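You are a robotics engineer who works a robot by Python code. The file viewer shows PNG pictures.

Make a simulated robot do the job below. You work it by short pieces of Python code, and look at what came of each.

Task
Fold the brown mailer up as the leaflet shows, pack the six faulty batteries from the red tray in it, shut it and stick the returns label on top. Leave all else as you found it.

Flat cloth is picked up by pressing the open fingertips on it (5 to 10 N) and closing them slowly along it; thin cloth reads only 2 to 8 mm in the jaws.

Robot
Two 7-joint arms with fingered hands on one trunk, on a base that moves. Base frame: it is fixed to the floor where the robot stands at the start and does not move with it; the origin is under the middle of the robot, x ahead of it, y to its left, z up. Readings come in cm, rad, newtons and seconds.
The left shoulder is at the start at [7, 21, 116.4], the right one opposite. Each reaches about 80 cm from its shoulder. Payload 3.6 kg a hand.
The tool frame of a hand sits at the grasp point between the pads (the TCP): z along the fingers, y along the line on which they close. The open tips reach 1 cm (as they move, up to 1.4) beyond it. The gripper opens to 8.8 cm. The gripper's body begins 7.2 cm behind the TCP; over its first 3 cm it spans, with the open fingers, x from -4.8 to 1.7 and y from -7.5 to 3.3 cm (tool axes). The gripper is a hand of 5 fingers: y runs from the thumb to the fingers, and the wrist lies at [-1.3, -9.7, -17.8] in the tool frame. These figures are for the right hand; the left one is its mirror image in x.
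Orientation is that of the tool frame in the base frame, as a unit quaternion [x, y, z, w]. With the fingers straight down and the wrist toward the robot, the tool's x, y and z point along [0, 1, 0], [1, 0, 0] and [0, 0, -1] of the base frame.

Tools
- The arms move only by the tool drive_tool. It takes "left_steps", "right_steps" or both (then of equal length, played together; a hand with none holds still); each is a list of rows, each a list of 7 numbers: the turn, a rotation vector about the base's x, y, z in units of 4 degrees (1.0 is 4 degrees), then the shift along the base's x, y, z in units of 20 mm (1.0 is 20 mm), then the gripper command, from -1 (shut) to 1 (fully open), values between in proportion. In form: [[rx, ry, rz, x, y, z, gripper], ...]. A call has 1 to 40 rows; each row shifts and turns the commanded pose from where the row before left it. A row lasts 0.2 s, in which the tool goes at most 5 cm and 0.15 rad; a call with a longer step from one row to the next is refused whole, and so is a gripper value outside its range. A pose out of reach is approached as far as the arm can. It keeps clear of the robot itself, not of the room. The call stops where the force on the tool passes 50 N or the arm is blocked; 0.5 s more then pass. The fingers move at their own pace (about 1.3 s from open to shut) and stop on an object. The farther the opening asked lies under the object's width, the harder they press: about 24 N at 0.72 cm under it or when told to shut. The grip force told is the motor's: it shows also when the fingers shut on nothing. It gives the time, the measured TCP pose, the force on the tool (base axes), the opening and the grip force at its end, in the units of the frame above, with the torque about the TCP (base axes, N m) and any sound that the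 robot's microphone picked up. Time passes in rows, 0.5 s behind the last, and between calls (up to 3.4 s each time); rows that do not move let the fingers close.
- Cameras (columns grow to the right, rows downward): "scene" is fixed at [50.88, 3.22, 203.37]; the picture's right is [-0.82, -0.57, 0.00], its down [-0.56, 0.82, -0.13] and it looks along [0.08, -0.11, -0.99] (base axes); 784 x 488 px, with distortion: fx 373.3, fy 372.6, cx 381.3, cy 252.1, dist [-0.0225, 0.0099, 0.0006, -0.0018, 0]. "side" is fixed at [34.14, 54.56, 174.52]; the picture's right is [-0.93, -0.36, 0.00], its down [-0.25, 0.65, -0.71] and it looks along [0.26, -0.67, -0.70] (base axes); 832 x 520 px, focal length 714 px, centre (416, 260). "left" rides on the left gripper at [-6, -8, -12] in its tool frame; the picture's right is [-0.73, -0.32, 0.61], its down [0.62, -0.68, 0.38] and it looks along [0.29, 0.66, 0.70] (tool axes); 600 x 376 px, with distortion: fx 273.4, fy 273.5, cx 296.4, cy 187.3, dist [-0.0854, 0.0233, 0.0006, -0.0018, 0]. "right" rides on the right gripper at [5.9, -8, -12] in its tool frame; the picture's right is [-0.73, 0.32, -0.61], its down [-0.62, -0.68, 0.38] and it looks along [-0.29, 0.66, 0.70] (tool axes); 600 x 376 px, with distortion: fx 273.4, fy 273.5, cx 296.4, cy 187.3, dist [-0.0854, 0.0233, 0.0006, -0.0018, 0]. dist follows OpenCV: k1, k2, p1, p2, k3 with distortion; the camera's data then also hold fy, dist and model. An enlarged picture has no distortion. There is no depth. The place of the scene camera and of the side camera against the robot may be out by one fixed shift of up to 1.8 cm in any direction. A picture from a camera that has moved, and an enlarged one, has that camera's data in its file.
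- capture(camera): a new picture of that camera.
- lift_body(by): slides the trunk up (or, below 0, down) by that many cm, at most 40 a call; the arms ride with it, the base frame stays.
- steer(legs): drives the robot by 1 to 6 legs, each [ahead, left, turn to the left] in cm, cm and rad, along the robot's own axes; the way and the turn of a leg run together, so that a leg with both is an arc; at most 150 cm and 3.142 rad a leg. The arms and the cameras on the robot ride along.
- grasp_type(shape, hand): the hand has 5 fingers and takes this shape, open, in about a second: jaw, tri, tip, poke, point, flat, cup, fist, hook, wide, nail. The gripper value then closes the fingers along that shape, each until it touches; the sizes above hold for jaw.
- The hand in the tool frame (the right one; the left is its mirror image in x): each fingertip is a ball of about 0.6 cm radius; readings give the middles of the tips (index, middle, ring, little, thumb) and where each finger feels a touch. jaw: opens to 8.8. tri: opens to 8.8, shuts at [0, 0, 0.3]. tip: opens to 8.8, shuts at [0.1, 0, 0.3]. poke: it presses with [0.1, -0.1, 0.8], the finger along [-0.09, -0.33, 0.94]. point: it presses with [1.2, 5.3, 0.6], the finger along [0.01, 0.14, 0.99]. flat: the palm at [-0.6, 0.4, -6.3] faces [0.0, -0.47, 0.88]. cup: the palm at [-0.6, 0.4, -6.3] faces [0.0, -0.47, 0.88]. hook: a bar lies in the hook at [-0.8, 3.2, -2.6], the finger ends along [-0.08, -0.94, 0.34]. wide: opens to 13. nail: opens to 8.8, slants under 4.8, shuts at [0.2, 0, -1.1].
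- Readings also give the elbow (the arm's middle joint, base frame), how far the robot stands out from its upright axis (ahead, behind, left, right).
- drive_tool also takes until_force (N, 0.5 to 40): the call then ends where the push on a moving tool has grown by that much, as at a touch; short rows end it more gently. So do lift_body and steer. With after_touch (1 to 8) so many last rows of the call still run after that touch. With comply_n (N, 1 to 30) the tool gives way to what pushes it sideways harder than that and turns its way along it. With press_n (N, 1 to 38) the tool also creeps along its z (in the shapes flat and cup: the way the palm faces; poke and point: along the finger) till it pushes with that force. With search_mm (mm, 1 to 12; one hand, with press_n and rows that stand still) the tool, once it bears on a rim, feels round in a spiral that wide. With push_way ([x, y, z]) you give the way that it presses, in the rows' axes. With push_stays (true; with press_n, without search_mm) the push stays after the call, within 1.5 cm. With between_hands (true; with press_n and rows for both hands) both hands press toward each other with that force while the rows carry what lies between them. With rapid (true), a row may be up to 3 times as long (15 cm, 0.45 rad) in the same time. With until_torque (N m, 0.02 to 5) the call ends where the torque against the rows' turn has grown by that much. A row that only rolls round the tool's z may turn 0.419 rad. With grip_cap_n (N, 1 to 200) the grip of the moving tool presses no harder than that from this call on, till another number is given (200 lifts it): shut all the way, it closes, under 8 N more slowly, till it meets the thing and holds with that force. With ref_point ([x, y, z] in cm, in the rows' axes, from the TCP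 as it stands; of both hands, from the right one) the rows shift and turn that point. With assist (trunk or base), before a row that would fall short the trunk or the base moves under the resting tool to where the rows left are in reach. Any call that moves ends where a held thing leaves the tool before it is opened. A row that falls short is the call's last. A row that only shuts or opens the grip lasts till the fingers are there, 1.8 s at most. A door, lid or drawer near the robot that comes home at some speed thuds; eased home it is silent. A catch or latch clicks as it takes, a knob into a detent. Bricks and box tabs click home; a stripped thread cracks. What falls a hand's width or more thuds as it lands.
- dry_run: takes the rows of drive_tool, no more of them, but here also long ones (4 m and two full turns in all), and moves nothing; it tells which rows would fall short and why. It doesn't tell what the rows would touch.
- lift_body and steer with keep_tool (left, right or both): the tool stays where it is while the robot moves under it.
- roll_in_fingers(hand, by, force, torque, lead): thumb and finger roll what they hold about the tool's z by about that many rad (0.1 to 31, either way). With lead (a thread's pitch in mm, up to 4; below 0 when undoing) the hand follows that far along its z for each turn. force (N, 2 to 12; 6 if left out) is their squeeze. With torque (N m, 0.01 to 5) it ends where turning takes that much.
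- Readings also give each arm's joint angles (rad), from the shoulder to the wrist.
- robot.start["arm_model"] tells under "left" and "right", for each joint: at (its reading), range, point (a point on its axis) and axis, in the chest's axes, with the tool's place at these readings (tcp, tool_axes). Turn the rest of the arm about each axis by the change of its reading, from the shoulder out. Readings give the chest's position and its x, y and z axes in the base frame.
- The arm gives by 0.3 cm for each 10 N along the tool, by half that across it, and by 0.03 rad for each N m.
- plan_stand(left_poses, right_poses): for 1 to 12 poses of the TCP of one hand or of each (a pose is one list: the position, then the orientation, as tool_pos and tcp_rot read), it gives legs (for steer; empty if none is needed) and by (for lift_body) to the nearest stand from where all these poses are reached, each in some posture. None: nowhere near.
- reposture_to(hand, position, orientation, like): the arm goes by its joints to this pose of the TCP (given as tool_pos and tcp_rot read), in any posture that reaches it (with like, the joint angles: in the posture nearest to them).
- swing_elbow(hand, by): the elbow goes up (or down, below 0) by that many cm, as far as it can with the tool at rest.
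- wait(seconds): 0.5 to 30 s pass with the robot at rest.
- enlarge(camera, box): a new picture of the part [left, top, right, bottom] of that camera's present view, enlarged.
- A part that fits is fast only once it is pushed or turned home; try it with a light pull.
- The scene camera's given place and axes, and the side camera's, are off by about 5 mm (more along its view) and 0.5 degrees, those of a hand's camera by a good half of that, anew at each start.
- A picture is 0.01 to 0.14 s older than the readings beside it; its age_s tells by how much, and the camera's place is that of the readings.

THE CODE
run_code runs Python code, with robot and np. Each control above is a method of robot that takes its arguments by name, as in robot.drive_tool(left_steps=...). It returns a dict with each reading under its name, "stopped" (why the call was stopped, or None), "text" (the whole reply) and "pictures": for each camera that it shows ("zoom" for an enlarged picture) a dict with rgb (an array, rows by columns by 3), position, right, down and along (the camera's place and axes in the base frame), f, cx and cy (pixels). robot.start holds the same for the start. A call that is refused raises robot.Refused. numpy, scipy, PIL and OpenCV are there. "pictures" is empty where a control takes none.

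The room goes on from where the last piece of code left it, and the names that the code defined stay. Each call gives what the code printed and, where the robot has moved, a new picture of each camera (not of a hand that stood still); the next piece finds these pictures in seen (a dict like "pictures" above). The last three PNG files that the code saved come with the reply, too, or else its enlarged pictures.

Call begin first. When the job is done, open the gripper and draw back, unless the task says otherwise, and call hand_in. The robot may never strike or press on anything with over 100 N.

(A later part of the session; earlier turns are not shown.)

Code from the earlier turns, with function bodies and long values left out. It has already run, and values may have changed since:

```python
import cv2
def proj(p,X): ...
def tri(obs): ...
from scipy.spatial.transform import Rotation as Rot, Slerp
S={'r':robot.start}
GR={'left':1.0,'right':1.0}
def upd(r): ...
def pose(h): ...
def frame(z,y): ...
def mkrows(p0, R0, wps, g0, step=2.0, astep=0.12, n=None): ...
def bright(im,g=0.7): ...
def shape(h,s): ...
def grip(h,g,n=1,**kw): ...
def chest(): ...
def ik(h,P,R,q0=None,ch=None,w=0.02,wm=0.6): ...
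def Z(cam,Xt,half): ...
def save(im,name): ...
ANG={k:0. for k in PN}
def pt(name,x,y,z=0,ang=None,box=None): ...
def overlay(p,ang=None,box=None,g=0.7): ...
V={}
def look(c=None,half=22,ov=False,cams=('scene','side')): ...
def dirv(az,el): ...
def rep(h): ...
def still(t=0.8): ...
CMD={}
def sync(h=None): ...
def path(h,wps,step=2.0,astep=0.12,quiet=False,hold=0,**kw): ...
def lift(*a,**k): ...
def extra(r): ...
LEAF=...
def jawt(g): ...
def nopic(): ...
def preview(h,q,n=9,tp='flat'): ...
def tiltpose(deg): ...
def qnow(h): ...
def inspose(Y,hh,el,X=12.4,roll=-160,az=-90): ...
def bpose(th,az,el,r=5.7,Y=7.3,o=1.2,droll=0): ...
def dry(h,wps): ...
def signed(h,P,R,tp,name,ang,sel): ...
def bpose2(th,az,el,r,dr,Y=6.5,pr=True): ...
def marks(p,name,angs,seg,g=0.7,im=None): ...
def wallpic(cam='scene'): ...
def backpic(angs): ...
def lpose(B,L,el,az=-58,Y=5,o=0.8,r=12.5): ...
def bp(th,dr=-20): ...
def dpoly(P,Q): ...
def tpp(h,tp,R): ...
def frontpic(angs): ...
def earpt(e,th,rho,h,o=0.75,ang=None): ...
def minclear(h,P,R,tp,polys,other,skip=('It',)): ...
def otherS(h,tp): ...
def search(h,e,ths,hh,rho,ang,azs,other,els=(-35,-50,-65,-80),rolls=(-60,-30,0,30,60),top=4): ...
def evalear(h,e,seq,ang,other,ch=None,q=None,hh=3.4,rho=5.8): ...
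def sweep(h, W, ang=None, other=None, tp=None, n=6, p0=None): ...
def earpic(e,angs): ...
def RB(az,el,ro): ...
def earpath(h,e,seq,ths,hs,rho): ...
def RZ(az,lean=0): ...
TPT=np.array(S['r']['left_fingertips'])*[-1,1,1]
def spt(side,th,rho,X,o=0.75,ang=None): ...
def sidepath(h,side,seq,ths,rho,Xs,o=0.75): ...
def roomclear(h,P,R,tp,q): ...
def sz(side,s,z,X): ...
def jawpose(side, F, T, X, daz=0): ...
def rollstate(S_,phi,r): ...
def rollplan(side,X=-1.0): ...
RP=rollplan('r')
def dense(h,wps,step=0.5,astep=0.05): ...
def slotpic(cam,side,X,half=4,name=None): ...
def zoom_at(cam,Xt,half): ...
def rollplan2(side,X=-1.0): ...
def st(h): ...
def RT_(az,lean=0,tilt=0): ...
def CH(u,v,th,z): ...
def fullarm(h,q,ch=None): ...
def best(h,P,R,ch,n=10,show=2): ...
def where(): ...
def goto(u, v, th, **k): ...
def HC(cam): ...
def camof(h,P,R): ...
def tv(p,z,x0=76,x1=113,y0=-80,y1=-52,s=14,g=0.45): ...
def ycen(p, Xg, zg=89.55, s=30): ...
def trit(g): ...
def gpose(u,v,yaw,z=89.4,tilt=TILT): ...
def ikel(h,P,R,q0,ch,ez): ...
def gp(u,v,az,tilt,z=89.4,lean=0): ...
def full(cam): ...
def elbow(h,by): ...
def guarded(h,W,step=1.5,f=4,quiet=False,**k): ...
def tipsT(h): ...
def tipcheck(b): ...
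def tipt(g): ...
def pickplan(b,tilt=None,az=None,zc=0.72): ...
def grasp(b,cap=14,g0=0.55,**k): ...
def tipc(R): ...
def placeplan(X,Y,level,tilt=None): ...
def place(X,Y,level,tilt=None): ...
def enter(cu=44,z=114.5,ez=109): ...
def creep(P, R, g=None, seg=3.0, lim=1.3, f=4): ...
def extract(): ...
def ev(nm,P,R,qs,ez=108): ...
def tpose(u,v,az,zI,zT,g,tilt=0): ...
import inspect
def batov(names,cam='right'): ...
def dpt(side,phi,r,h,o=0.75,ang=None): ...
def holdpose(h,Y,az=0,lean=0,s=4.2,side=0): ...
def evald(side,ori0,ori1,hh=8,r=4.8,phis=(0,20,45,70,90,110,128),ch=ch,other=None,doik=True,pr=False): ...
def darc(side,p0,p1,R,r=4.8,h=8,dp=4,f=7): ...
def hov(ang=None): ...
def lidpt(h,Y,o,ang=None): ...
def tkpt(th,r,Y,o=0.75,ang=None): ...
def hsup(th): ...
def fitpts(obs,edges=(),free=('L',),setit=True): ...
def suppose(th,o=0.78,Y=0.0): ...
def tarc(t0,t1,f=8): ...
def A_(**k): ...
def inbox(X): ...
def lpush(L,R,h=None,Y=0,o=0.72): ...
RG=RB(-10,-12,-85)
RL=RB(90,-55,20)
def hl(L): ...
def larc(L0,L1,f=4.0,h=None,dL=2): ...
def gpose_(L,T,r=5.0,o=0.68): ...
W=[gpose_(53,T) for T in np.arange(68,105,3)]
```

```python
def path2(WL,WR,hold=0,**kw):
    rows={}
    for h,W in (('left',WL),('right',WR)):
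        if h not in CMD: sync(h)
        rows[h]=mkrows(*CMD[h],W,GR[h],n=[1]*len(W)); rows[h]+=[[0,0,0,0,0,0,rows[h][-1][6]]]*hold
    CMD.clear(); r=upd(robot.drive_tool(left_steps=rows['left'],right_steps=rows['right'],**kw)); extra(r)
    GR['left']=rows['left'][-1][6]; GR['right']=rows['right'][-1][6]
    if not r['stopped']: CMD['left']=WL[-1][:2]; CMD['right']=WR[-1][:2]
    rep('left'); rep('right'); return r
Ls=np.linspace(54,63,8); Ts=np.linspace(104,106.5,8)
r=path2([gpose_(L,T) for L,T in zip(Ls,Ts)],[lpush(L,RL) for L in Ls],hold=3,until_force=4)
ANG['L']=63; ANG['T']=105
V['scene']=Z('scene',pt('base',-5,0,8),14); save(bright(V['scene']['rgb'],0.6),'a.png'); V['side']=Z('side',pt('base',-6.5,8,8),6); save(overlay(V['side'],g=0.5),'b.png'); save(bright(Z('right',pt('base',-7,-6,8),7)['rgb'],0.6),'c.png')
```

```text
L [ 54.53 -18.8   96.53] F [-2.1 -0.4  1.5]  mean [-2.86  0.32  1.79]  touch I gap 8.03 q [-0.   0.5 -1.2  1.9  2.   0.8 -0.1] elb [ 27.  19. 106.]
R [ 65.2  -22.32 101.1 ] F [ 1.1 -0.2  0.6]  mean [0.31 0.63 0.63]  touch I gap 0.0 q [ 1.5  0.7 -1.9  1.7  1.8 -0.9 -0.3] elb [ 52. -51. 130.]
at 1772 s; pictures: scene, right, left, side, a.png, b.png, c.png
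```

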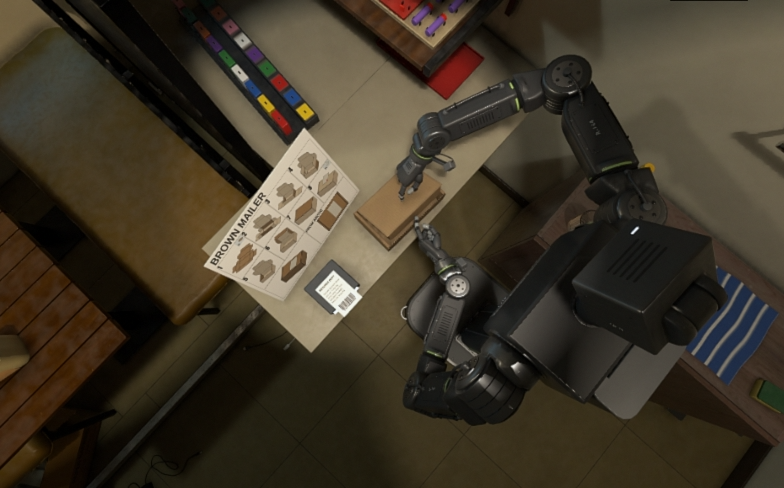

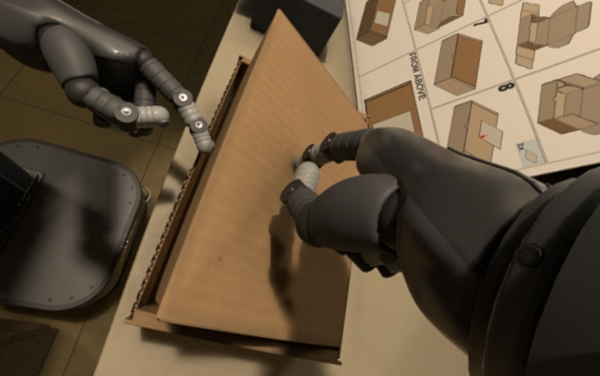

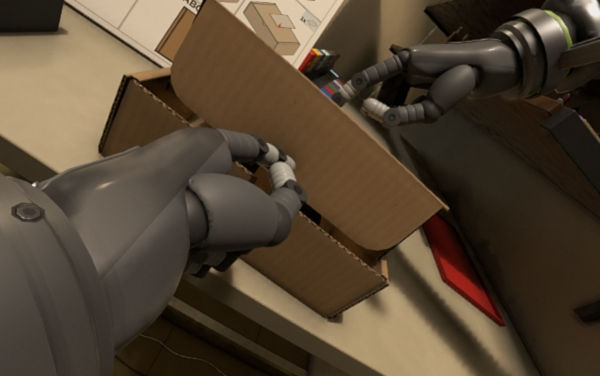

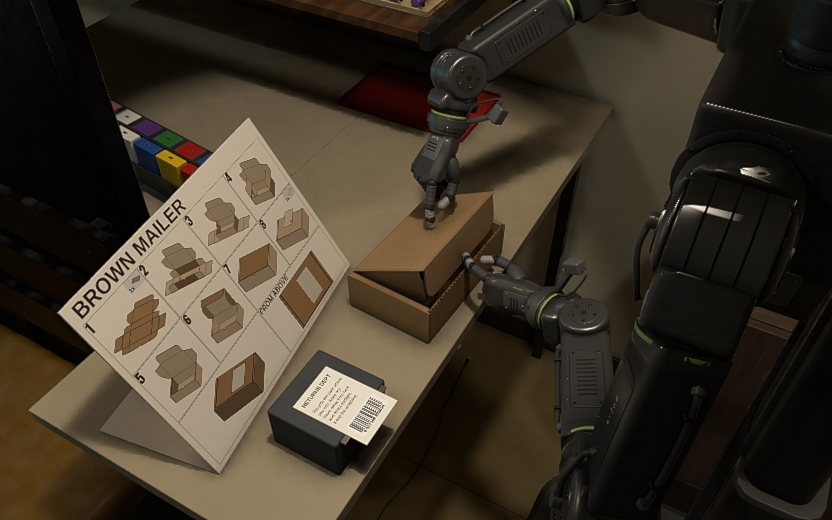

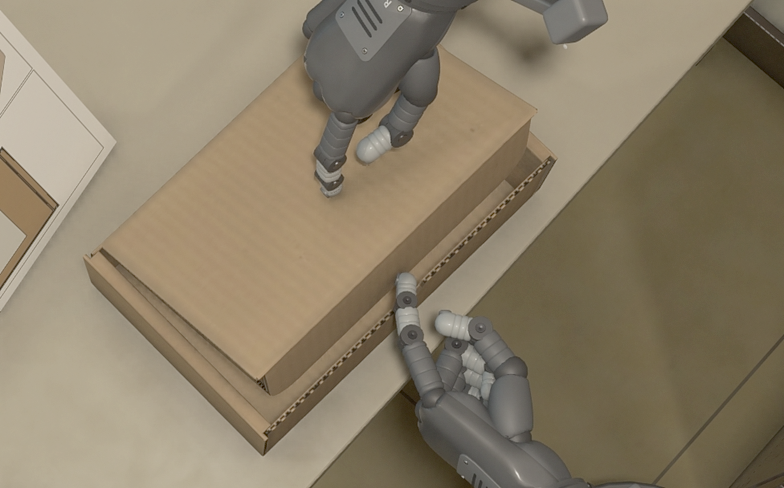

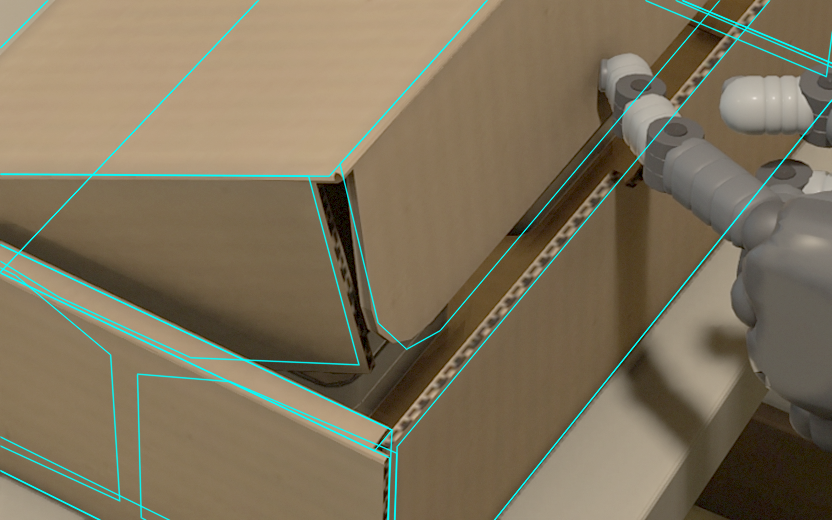

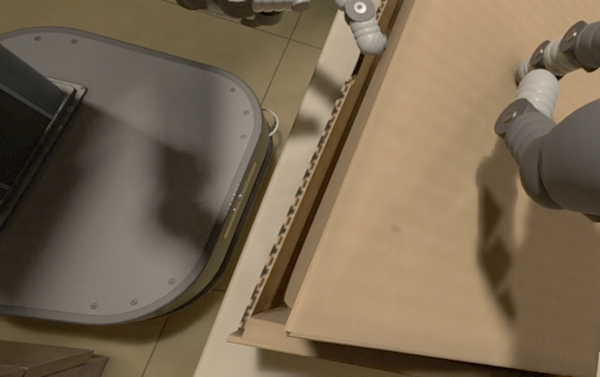

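```python
Ls=np.linspace(64,73,8); Ll=np.linspace(63.5,66,8)
r=path2([gpose_(L,106) for L in Ll],[lpush(L,RL) for L in Ls],hold=3,until_force=6)
save(bright(Z('side',pt('base',-6.5,8,8),6)['rgb'],0.5),'a.png')
if not r['stopped']:
    P1,R1=CMD['left']; path('left',[(P1+[-1.2,0,0.3],R1,None)],step=0.25); path('left',[(P1+[-6,0,2],R1,None)],step=1.0); still(); rep('right')
    ANG['L']=73; ANG['T']=99
    save(overlay(Z('side',pt('base',-6.5,8,8),6),g=0.5),'b.png'); save(bright(Z('scene',pt('base',-3,0,8),14)['rgb'],0.6),'c.png')
```

```text
L [ 54.28 -18.9   95.96] F [-4.8  0.1 -0.8]  mean [-3.45 -0.26 -1.19]  touch I gap 8.03 q [-0.   0.5 -1.2  1.9  1.9  0.8 -0.1] elb [ 27.  18. 105.]
R [ 64.41 -22.42  99.69] F [1.  0.  3.2]  mean [ 1.04 -0.66  3.88]  touch I gap 0.0 q [ 1.4  0.7 -1.9  1.7  1.8 -0.8 -0.3] elb [ 51. -51. 130.]
L [ 53.43 -18.79  96.14] F [ 0.4 -0.5  0.7]   gap 0.02 q [-0.   0.5 -1.2  1.9  1.9  0.8 -0.1] elb [ 26.  19. 105.]
L [ 48.52 -18.8   97.82] F [-0.5 -0.7  0. ]   gap 8.06 q [-0.1  0.5 -1.3  2.   1.8  0.9 -0.2] elb [ 24.  20. 106.]
R [ 64.38 -22.41  99.51] F [1.1 0.  1.1]  mean [0.5  0.15 1.21]  touch I gap 0.0 q [ 1.4  0.7 -1.9  1.7  1.8 -0.8 -0.3] elb [ 51. -52. 130.]
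at 1780 s; pictures: scene, right, left, side, a.png, b.png, c.png
```

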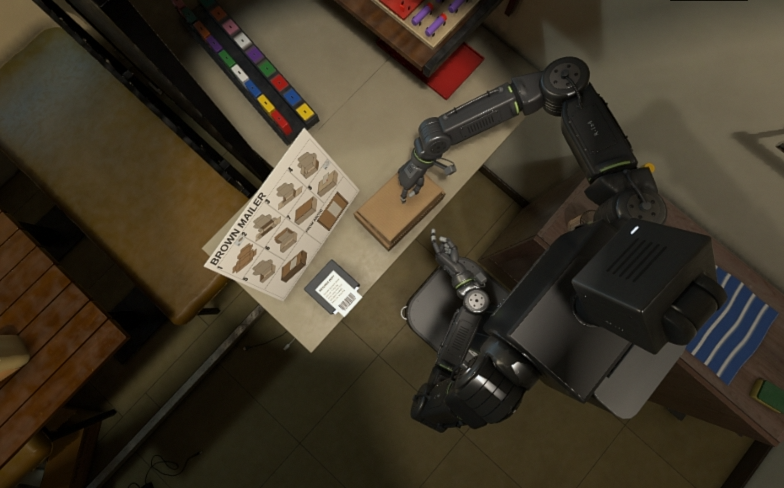

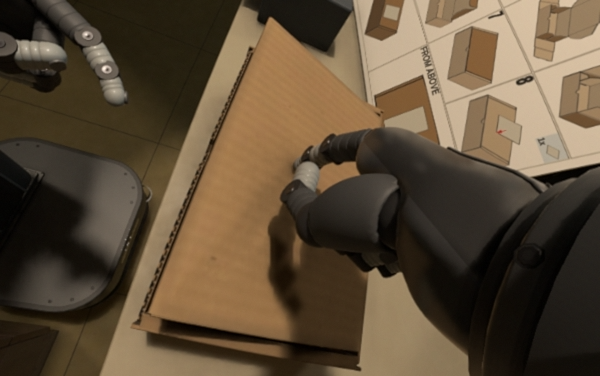

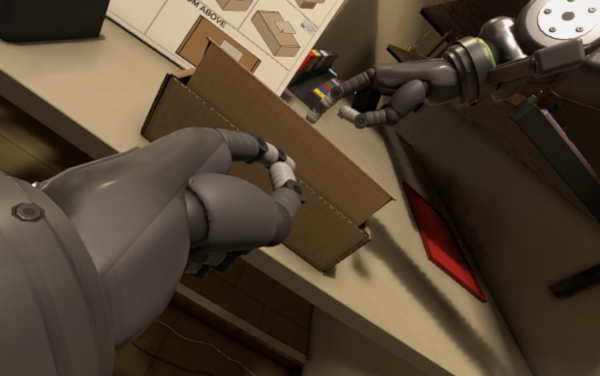

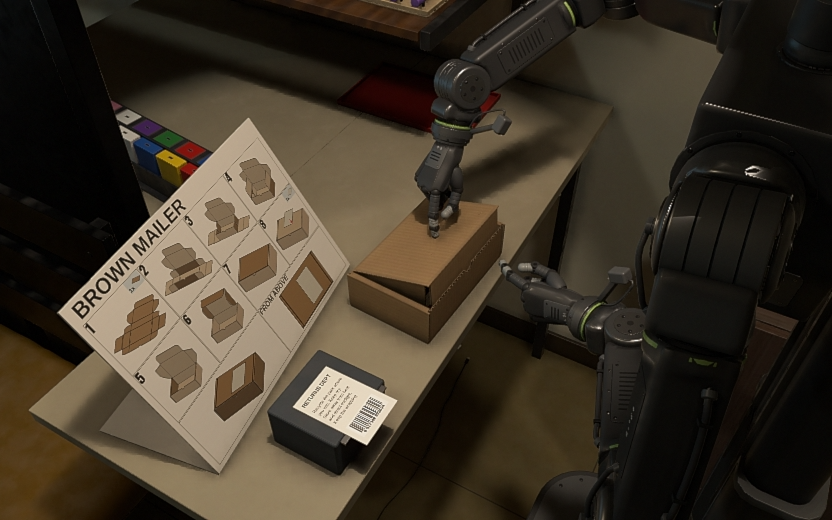

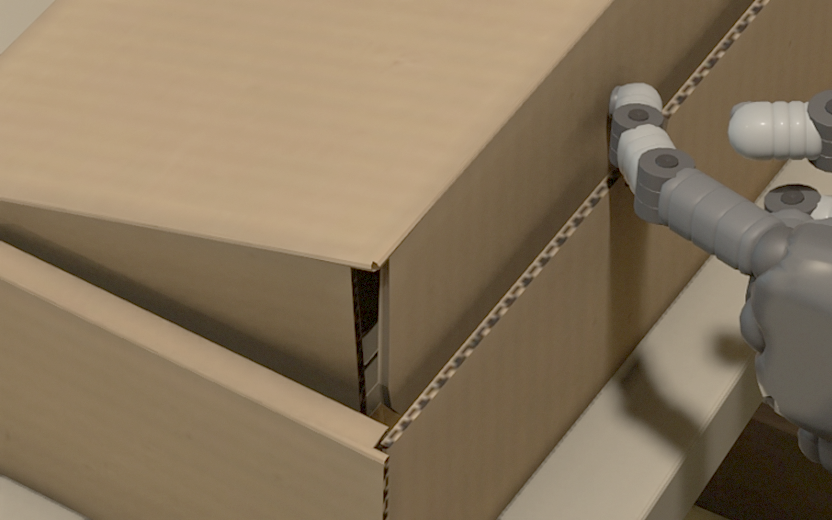

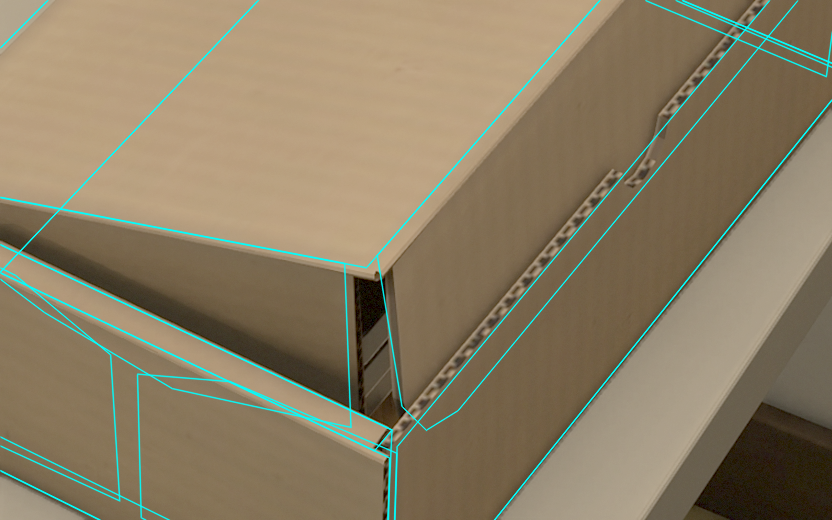

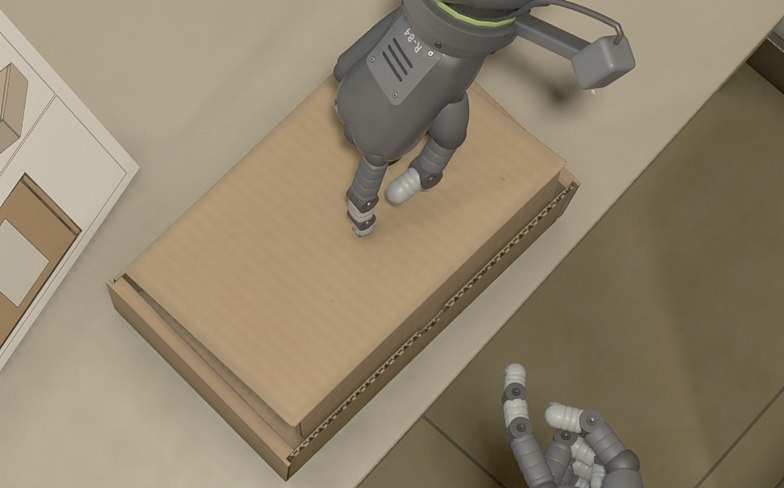

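```python
W=[lpush(L,RL,h) for L,h in zip(np.linspace(73.5,87,10),np.linspace(9.8,12.8,10))]
r=path('right',W,step=1,until_force=5,hold=3)
if not r['stopped']:
    for L in (88.5,90,91.2):
        r=path('right',[lpush(L,RL,12.8)],step=0.15,until_force=6,hold=3); print(L,inbox(tipsT('right')[0]).round(2))
        if r['stopped']: break
ANG['L']=91; ANG['T']=89
save(bright(Z('side',pt('base',-6.5,8,7),6)['rgb'],0.5),'a.png'); save(bright(Z('left',pt('base',-7,-4,7),10)['rgb'],0.6),'b.png')
```

```text
R [ 60.51 -22.13  97.62] F [0.6 0.4 2.5]  mean [1.45 0.17 2.38]  touch I gap 8.07 q [ 1.4  0.7 -2.   1.8  1.6 -0.7 -0.2] elb [ 50. -52. 129.]
R [ 60.6  -22.07  97.36] F [ 1.3 -0.5  2.5]  mean [ 0.61 -0.51  2.41]  touch I gap 0.01 q [ 1.4  0.7 -2.   1.8  1.6 -0.7 -0.2] elb [ 51. -52. 129.]
88.5 [-5.03 -0.23  8.37]
R [ 60.53 -22.04  96.9 ] F [ 0.4 -0.6  2.4]  mean [-0.28 -0.41  2.04]  touch I gap 0.01 q [ 1.4  0.7 -2.   1.8  1.6 -0.7 -0.2] elb [ 51. -52. 129.]
90 [-5.05 -0.14  7.97]
R [ 60.5  -22.14  96.81] F [-0.8  0.3  1.8]  mean [-0.61  0.22  1.42]  touch I gap 8.08 q [ 1.4  0.7 -2.   1.8  1.6 -0.7 -0.2] elb [ 51. -52. 129.]
91.2 [-5.07 -0.24  7.88]
at 1787 s; pictures: scene, right, side, a.png, b.png
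```

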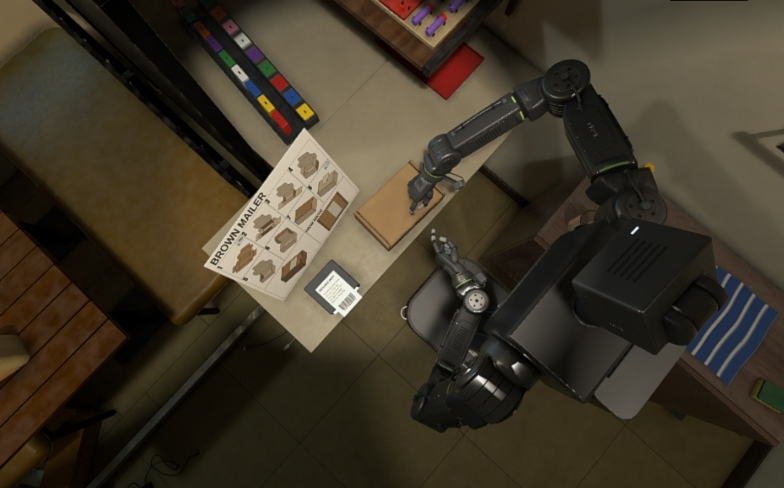

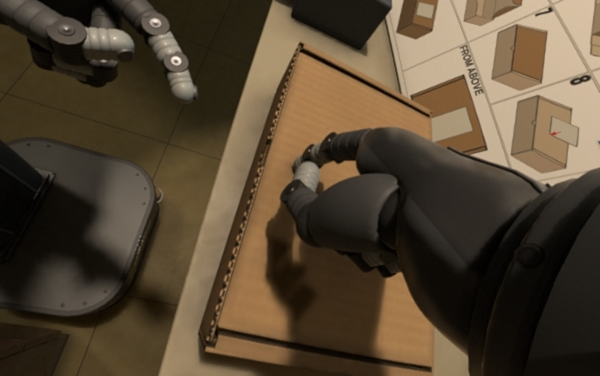

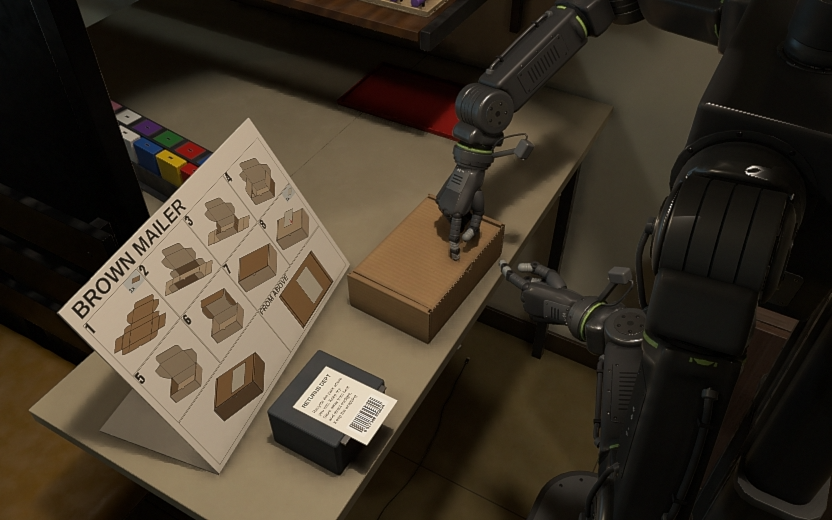

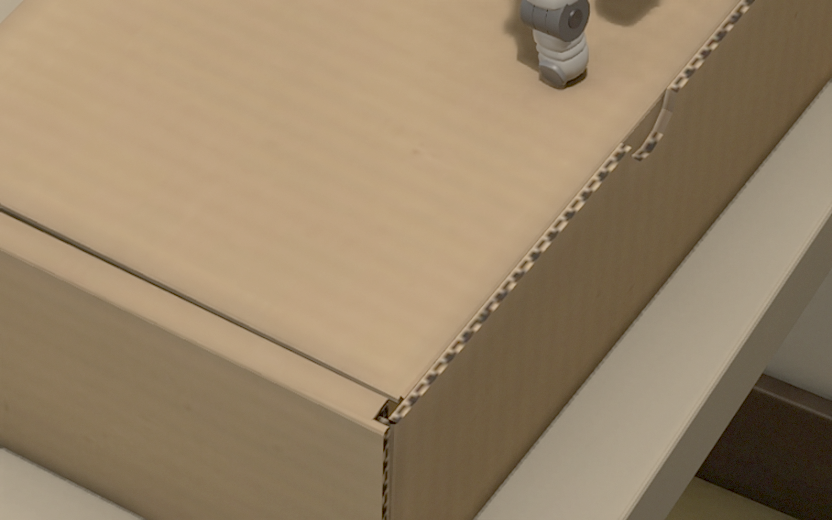

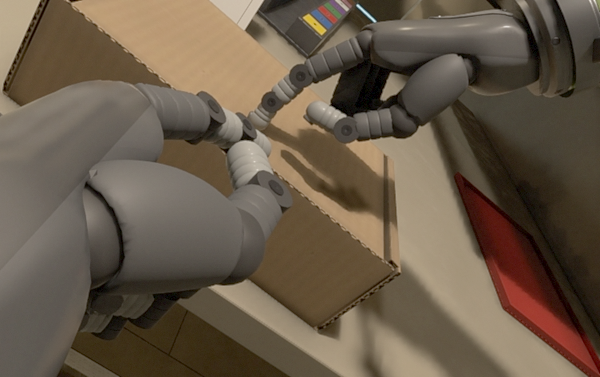

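```python
for L in (92,92.8):
    r=path('right',[lpush(L,RL,12.8)],step=0.1,until_force=4,hold=4); print(L,inbox(tipsT('right')[0]).round(2), r.get('sound'))
    if r['stopped']: break
print(r['text'][-600:])
sync('right'); P1,R1=CMD['right']
path('right',[(P1+[0,0,1.5],R1,None)],step=0.2,hold=3)
path('right',[(P1+[0,-6,7],R1,None)],step=1.5); still(3)
save(bright(Z('side',pt('base',-6.5,8,7),6)['rgb'],0.5),'a.png'); save(bright(Z('left',pt('base',-7,-4,7),10)['rgb'],0.6),'b.png')
```

```text
R [ 60.59 -22.12  96.42] F [1.2 0.7 1.5]  mean [-0.38 -0.01  1.54]  touch I gap 8.08 q [ 1.4  0.7 -2.   1.8  1.6 -0.7 -0.2] elb [ 51. -52. 128.]
92 [-4.84 -0.17  7.61] None
STOPPED: stopped in row 6 (right hand): the force on the tool changed by as much as was asked; the commanded pose now l
R [ 60.65 -22.    96.42] F [-0.1  0.2 -0.3]  mean [ 0.52 -1.14  4.25]  gap 8.08 q [ 1.4  0.7 -1.9  1.8  1.6 -0.7 -0.2] elb [ 50. -52. 128.]
92.8 [-4.89 -0.22  7.52] None
oint angles: [1.393, 0.679, -1.948, 1.777, 1.614, -0.719, -0.183]
right_elbow: [43.12, -58.2, 128.27]
right joints allow a turn about the tool's z of: [2.618, -1.396]
trunk travel left (down, up): [-87.7, 6.3]
robot x, y, heading: [17.33, -16.17, -0.137]
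stands out: [49.9, 26.7, 40.0, 45.5]
chest position: [17.17, -16.19, 134.09]
chest axes: [[0.9908, -0.1353, -0.0018], [0.1353, 0.9908, 0.0002], [0.0018, -0.0004, 1.0]]
stops so far: 1
stopped in row 6 (right hand): the force on the tool changed by as much as was asked; the commanded pose now lies on the row's line, as far along as the tool got
R [ 60.59 -21.96  98.02] F [ 0.  -0.2  0.3]  mean [ 0.05 -0.17  0.55]  gap 8.08 q [ 1.4  0.7 -1.9  1.8  1.6 -0.7 -0.2] elb [ 51. -52. 129.]
R [ 60.51 -27.97 103.56] F [-0.2  0.1  0. ]   gap 8.08 q [ 1.5  0.9 -1.9  1.9  1.7 -0.9 -0.3] elb [ 47. -58. 132.]
at 1798 s; pictures: scene, right, side, a.png, b.png
```

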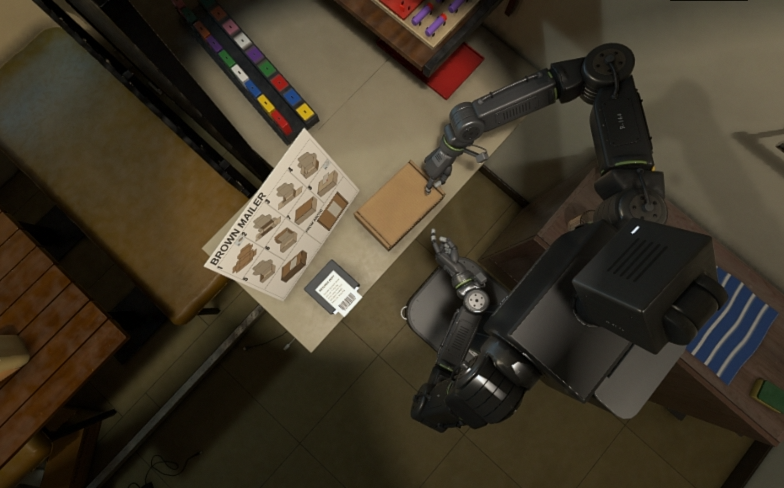

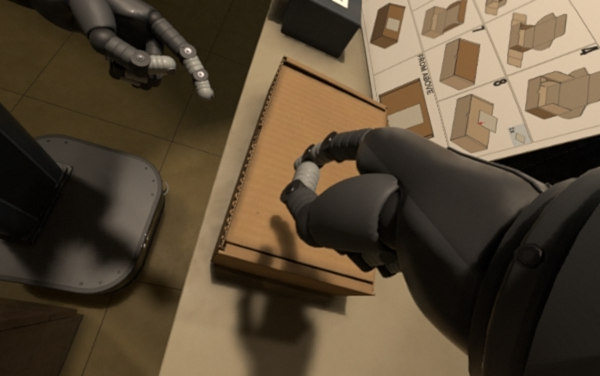

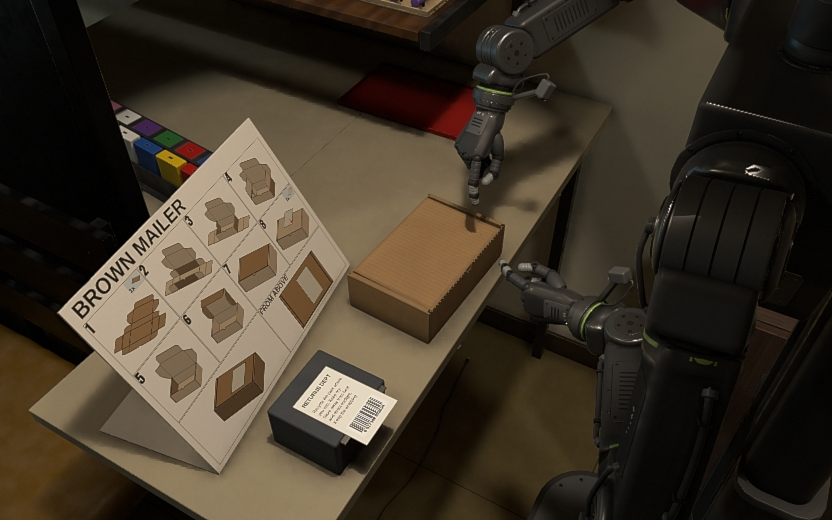

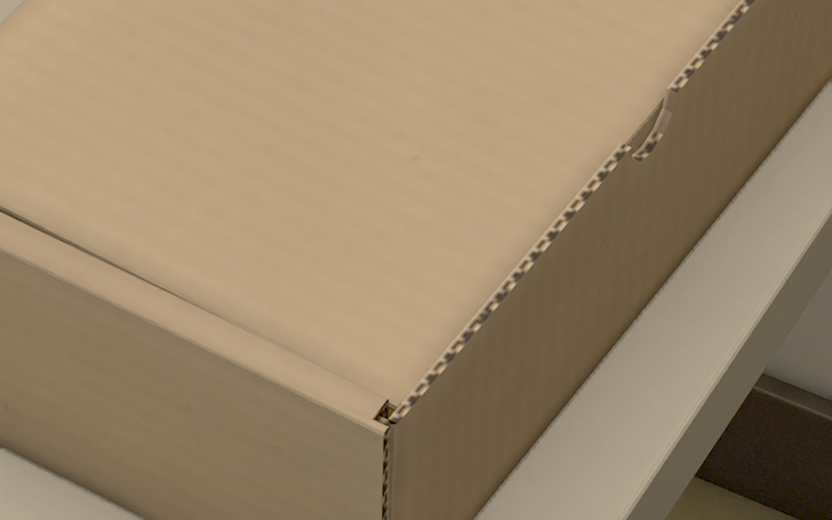

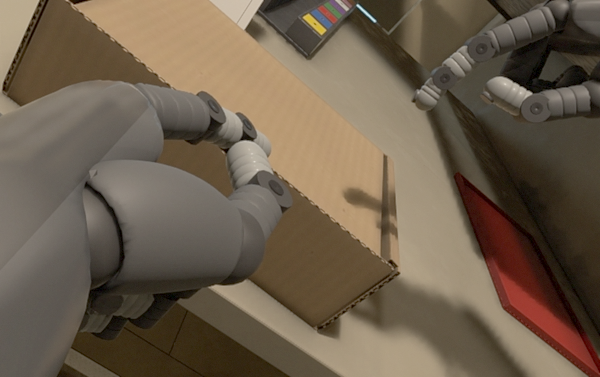

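```python
ANG['L']=92.3; ANG['T']=88
print(LEAF)
Lf=np.array(LEAF,float)
def leafview(p,s=22):
    # rectified view of the leaflet
    i=np.argsort(Lf[:,2]); lo=Lf[i[:2]]; hi=Lf[i[2:]]; lo=lo[np.argsort(-lo[:,1])]; hi=hi[np.argsort(-hi[:,1])]
    W=np.linalg.norm(lo[1]-lo[0]); H=np.linalg.norm(hi[0]-lo[0]); ex=(lo[1]-lo[0])/W; ey=(lo[0]-hi[0])/H
    xs,ys=np.meshgrid(np.arange(W*0.45,W+1,1/s),np.arange(H*0.35,H+1,1/s)); X=hi[0]+xs[...,None]*ex+ys[...,None]*ey
    q=proj(p,X).astype(np.float32); return cv2.remap(p['rgb'],q[...,0],q[...,1],cv2.INTER_CUBIC)
p=Z('side',[81,-1,96],14); save(bright(leafview(p,34),0.8),'a.png')
save(bright(Z('side',[61,15,95],9)['rgb'],0.55),'b.png'); save(bright(Z('scene',[61,15,95],9)['rgb'],0.55),'c.png')
```

```text
[array([ 87.98977082,  30.85707941, 114.76648348]), array([ 94.10106219, -10.74635885, 114.76216829]), array([ 79.2195002 , -12.92364894,  88.78231706]), array([73.00359028, 28.49603693, 88.62716298])]
at 1798 s; pictures: a.png, b.png, c.png
```

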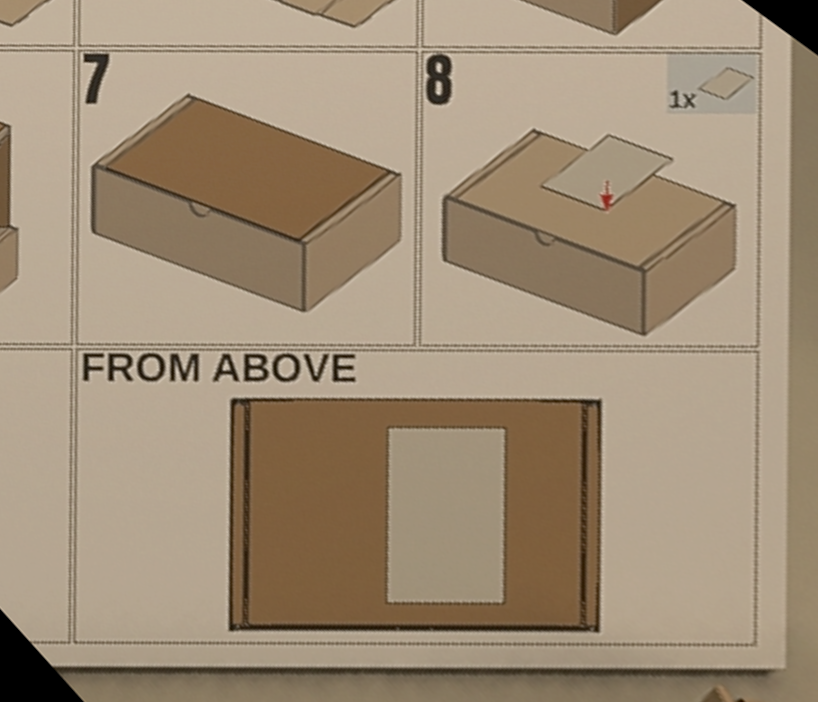

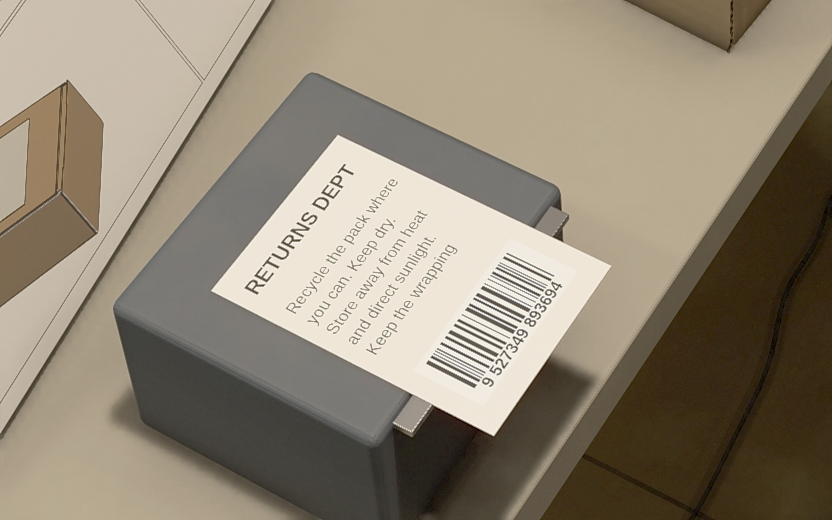

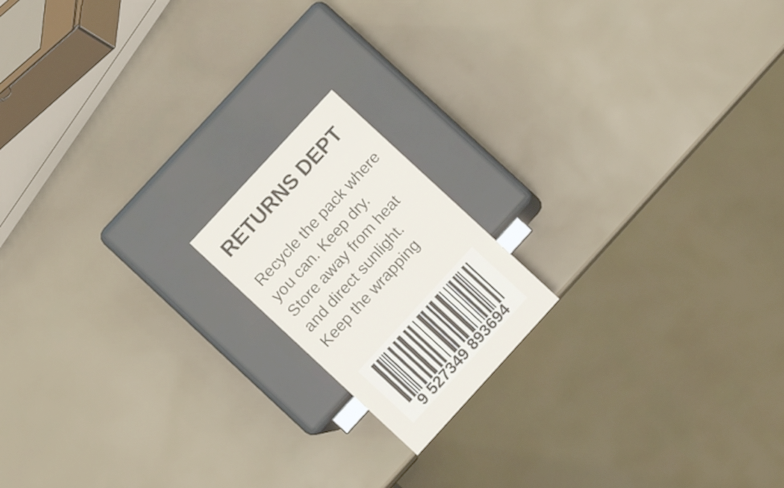

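```python
ps=Z('side',[61,15,95],9); pc=Z('scene',[61,15,95],9)
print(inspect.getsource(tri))
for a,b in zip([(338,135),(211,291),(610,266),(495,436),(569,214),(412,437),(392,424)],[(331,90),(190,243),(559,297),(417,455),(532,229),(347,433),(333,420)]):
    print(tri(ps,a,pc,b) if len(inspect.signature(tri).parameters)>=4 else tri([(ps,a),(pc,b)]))
print(np.array(jawt(-1)).round(2), np.array(jawt(-0.6)).round(2))
def RP(az,pitch,up=1):
    z=dirv(az,-pitch); return frame(z,np.array([0,0,1.])*up)
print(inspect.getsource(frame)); print(RP(0,0).round(2))
for cu,cz in ((19.3,134),(19.3,122),(12,122),(12,114)):
    c=CH(cu,-13.9,0,cz); print(cu,cz)
    best('left',[56.4,15,95.8],RP(0,0),c,n=6,show=1); best('left',[61.3,-18.6,98.6],RP(-4,17),c,n=6,show=1)
    best('left',[56.4,15,95.8],RP(0,0,-1),c,n=6,show=1); best('left',[61.3,-18.6,98.6],RP(-4,17,-1),c,n=6,show=1)
```

```text
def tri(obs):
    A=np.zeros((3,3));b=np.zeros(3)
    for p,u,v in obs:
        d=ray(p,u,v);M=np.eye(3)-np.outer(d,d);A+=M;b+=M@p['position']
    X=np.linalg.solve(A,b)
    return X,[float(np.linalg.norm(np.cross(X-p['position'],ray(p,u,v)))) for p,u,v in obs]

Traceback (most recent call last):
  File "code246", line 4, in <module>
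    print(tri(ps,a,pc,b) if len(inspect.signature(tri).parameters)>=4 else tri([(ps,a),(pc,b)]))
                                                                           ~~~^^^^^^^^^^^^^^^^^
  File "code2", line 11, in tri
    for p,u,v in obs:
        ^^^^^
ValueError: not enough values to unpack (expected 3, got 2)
at 1798 s; pictures: 1458_zoom.png, 1459_zoom.png
```

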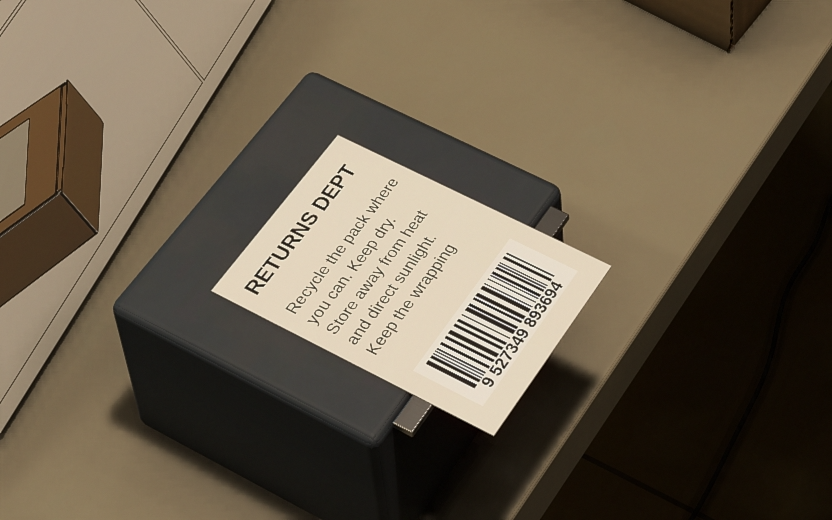

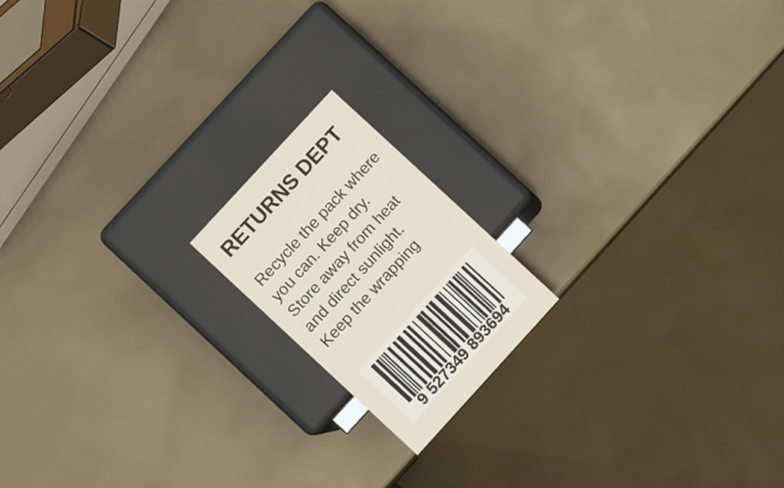

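```python
for a,b in zip([(338,135),(211,291),(610,266),(495,436),(569,214),(412,437),(392,424)],[(331,90),(190,243),(559,297),(417,455),(532,229),(347,433),(333,420)]):
    X,e=tri([(ps,*a),(pc,*b)]); print(X.round(2),np.round(e,2))
print(np.array(jawt(-1)).round(2), np.array(jawt(-0.6)).round(2))
def RP(az,pitch,up=1):
    z=dirv(az,-pitch); return frame(z,np.array([0,0,1.])*up)
print(RP(0,0).round(2))
for cu,cz in ((19.3,134),(19.3,122),(12,122),(12,114)):
    c=CH(cu,-13.9,0,cz); print(cu,cz)
    best('left',[56.4,15,95.8],RP(0,0),c,n=6,show=1); best('left',[61.3,-18.6,98.6],RP(-4,17),c,n=6,show=1)
    best('left',[56.4,15,95.8],RP(0,0,-1),c,n=6,show=1); best('left',[61.3,-18.6,98.6],RP(-4,17,-1),c,n=6,show=1)
nopic()
```

```text
[67.   11.33 95.86] [0. 0.]
[67.05 18.93 95.86] [0.02 0.02]
[55.65 11.37 95.71] [0.05 0.05]
[55.62 19.02 95.84] [0. 0.]
[58.03 10.18 95.69] [0.02 0.02]
[58.1  20.19 95.48] [0.02 0.02]
[58.82 20.18 95.69] [0.06 0.06]
[[ 0.5   0.6   0.35]
 [-0.9   0.6   0.3 ]
 [-2.3   0.6   0.  ]
 [-3.6   0.7  -1.  ]
 [ 0.   -0.7   0.3 ]] [[ 0.51  1.47  0.32]
 [-0.89  1.47  0.3 ]
 [-2.31  1.47  0.02]
 [-3.59  1.52 -1.11]
 [ 0.   -1.56  0.25]]
[[0. 0. 1.]
 [1. 0. 0.]
 [0. 1. 0.]]
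19.3 134
    marg 0.15 [-0.4  0.1  0.2  1.3  0.   1.3  0.2] el [ 17.  11. 105.] wr [39. 16. 86.] {}
    marg 0.30 [-0.3 -0.1 -0.7  1.5  0.6  0.8 -0.9] el [ 21.   2. 104.] wr [ 42. -16.  95.] {}
    marg 0.29 [ 0.7  1.3 -2.   2.2 -0.6 -1.1 -1.1] el [ 34.  35. 124.] wr [ 39.  14. 105.] {}
    marg 0.18 [ 1.6 -0.2 -2.3  1.9 -2.4  1.2  2.4] el [ 56.   0. 133.] wr [ 47. -19. 113.] {}
19.3 122
    marg 0.52 [-0.6  0.2  0.1  1.9  0.2  0.9  0.1] el [11. 14. 96.] wr [39. 16. 86.] {}
    marg 0.30 [ 0.1  0.2 -1.2  1.9 -1.7 -1.1  1.5] el [31. 11. 92.] wr [ 42. -16.  95.] {}
    none
    marg 0.27 [ 2.  -0.1 -2.2  2.1  1.  -1.1 -0.8] el [ 54.   1. 134.] wr [ 47. -19. 113.] {}
12 122
    marg 0.55 [-0.4  0.4 -0.1  1.8  0.5  0.9 -0.2] el [11. 19. 95.] wr [39. 16. 86.] {}
    marg 0.30 [ 0.3  0.2 -1.2  1.8 -1.5 -1.1  1.6] el [30. 11. 94.] wr [ 42. -16.  95.] {}
    marg 0.10 [-0.2 -0.1  0.3  2.4  0.3 -1.3  2.8] el [15.  4. 92.] wr [ 39.  14. 105.] {}
    marg 0.30 [ 1.9  0.  -2.2  1.9  1.  -1.1 -1.1] el [ 48.   5. 130.] wr [ 47. -19. 113.] {}
12 114
    marg 0.44 [-0.4  0.3  0.1  2.1  0.3  0.5 -0. ] el [ 9. 16. 86.] wr [39. 16. 86.] {}
    marg 0.35 [ 0.1 -0.  -0.8  2.   1.6  0.7 -1.9] el [23.  4. 84.] wr [ 42. -16.  95.] {}
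    none
    marg 0.30 [ 2.1  0.1 -2.1  2.   1.2 -1.1 -1.2] el [ 46.   6. 128.] wr [ 47. -19. 113.] {}
at 1798 s; pictures: n.png
```

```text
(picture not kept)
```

```python
lift(126-chest()[0][2],keep_tool='both'); rep('left'); rep('right')
sync('left'); P1,R1=CMD['left']; R0p=RP(-0.3,0)
LABP=np.array([56.35,14.7,95.9])   # TCP: tips are 0.3 further on
W=[(np.array([48,-4,97.]),Slerp([0,1],Rot.from_matrix([R1,R0p]))(0.45).as_matrix(),None),(LABP+[-7,0,0],R0p,None)]
sweep('left',W); dry('left',W+[(LABP,R0p,None)])
q=qnow('left')
for x in dense('left',W,5,0.3):
    q,e,m=ik('left',x[0],x[1],q); print(x[0].round(0),q.round(1),round(e,2),fullarm('left',q))
```

```text
chest [ 19.1 -13.7 126.2]
L [ 48.4  -18.89  97.85] F [-0.  -0.4 -0.3]   gap 8.06 q [-0.1  0.5 -1.3  2.3  2.   1.  -0.5] elb [24. 20. 98.]
R [ 60.54 -27.99 103.6 ] F [-0.4 -0.4  0.6]   gap 8.08 q [ 1.7  0.9 -1.8  2.   1.9 -1.  -0.3] elb [ 46. -58. 128.]
 seg 0 
 seg 1 
every row is in reach
left fingertips at the last pose, as now bent (base frame): [[57.6, 6.1, 101.1], [53.0, 8.7, 95.3], [52.8, 10.0, 95.1], [52.7, 11.0, 95.1], [55.3, 6.0, 98.5]]
[ 48. -14.  98.] [-0.2  0.6 -1.3  2.3  1.8  1.1 -0.5] 0.0 {}
[48. -9. 97.] [-0.3  0.7 -1.2  2.3  1.6  1.1 -0.5] 0.0 {}
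[48. -4. 97.] [-0.5  0.7 -1.   2.3  1.4  1.1 -0.5] 0.0 {}
[48.  1. 97.] [-0.6  0.7 -0.8  2.2  1.2  1.1 -0.5] 0.0 {}
[49.  5. 96.] [-0.7  0.7 -0.5  2.1  0.9  1.1 -0.4] 0.0 {}
[49. 10. 96.] [-0.8  0.5 -0.2  2.   0.7  1.1 -0.3] 0.0 {}
[49. 15. 96.] [-0.8  0.1  0.2  1.8  0.1  1.1  0.1] 0.0 {}
at 1800 s; pictures: scene, side
```

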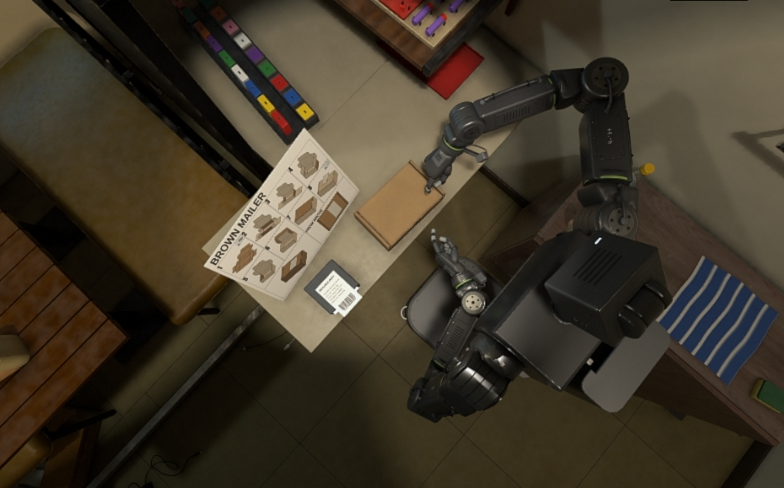

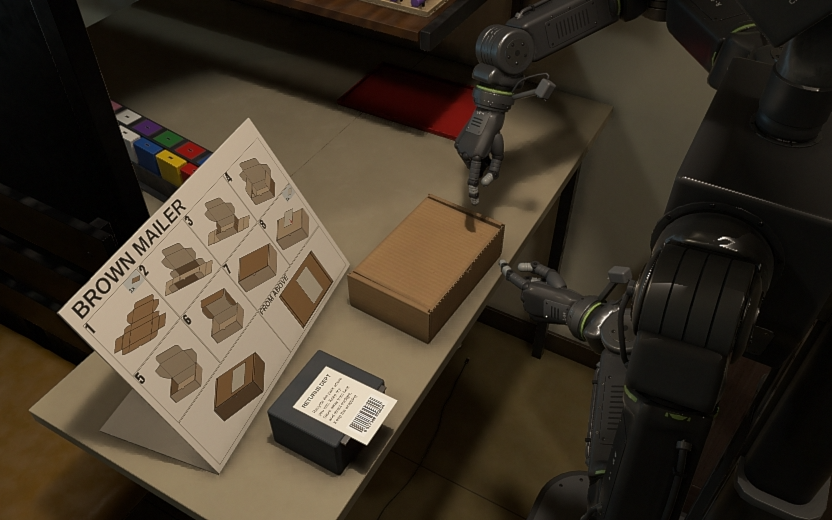

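```python
path('left',W,step=1.8)
shape('left','tri'); 
grip('left',-1,n=9,grip_cap_n=8); P,R=pose('left'); print(((tipsT('left')-P)@R).round(2), S['r']['left_finger_gap'])
save(bright(Z('side',P,6)['rgb'],0.5),'a.png')
grip('left',-0.45,n=6); P,R=pose('left'); print(((tipsT('left')-P)@R).round(2), S['r']['left_finger_gap'],P)
```

```text
L [49.38 14.79 96.03] F [0.3 0.6 0.6]   gap 8.06 q [-0.8  0.6 -0.2  1.8  0.6  1.3 -0.3] elb [ 10.  24. 105.]
[[-0.66  0.08  0.35]
 [ 0.73  0.13  0.3 ]
 [ 2.1  -0.4  -5.47]
 [ 3.08 -0.51 -6.07]
 [ 0.01 -0.4   0.21]] 0.02
[[-0.73  1.78  0.29]
 [ 0.72  1.83  0.35]
 [ 2.09 -0.62 -4.57]
 [ 3.04 -0.71 -5.25]
 [ 0.01 -1.85  0.32]] 2.33 [49.40303395 14.79095118 96.        ]
at 1813 s; pictures: scene, left, side, a.png
```

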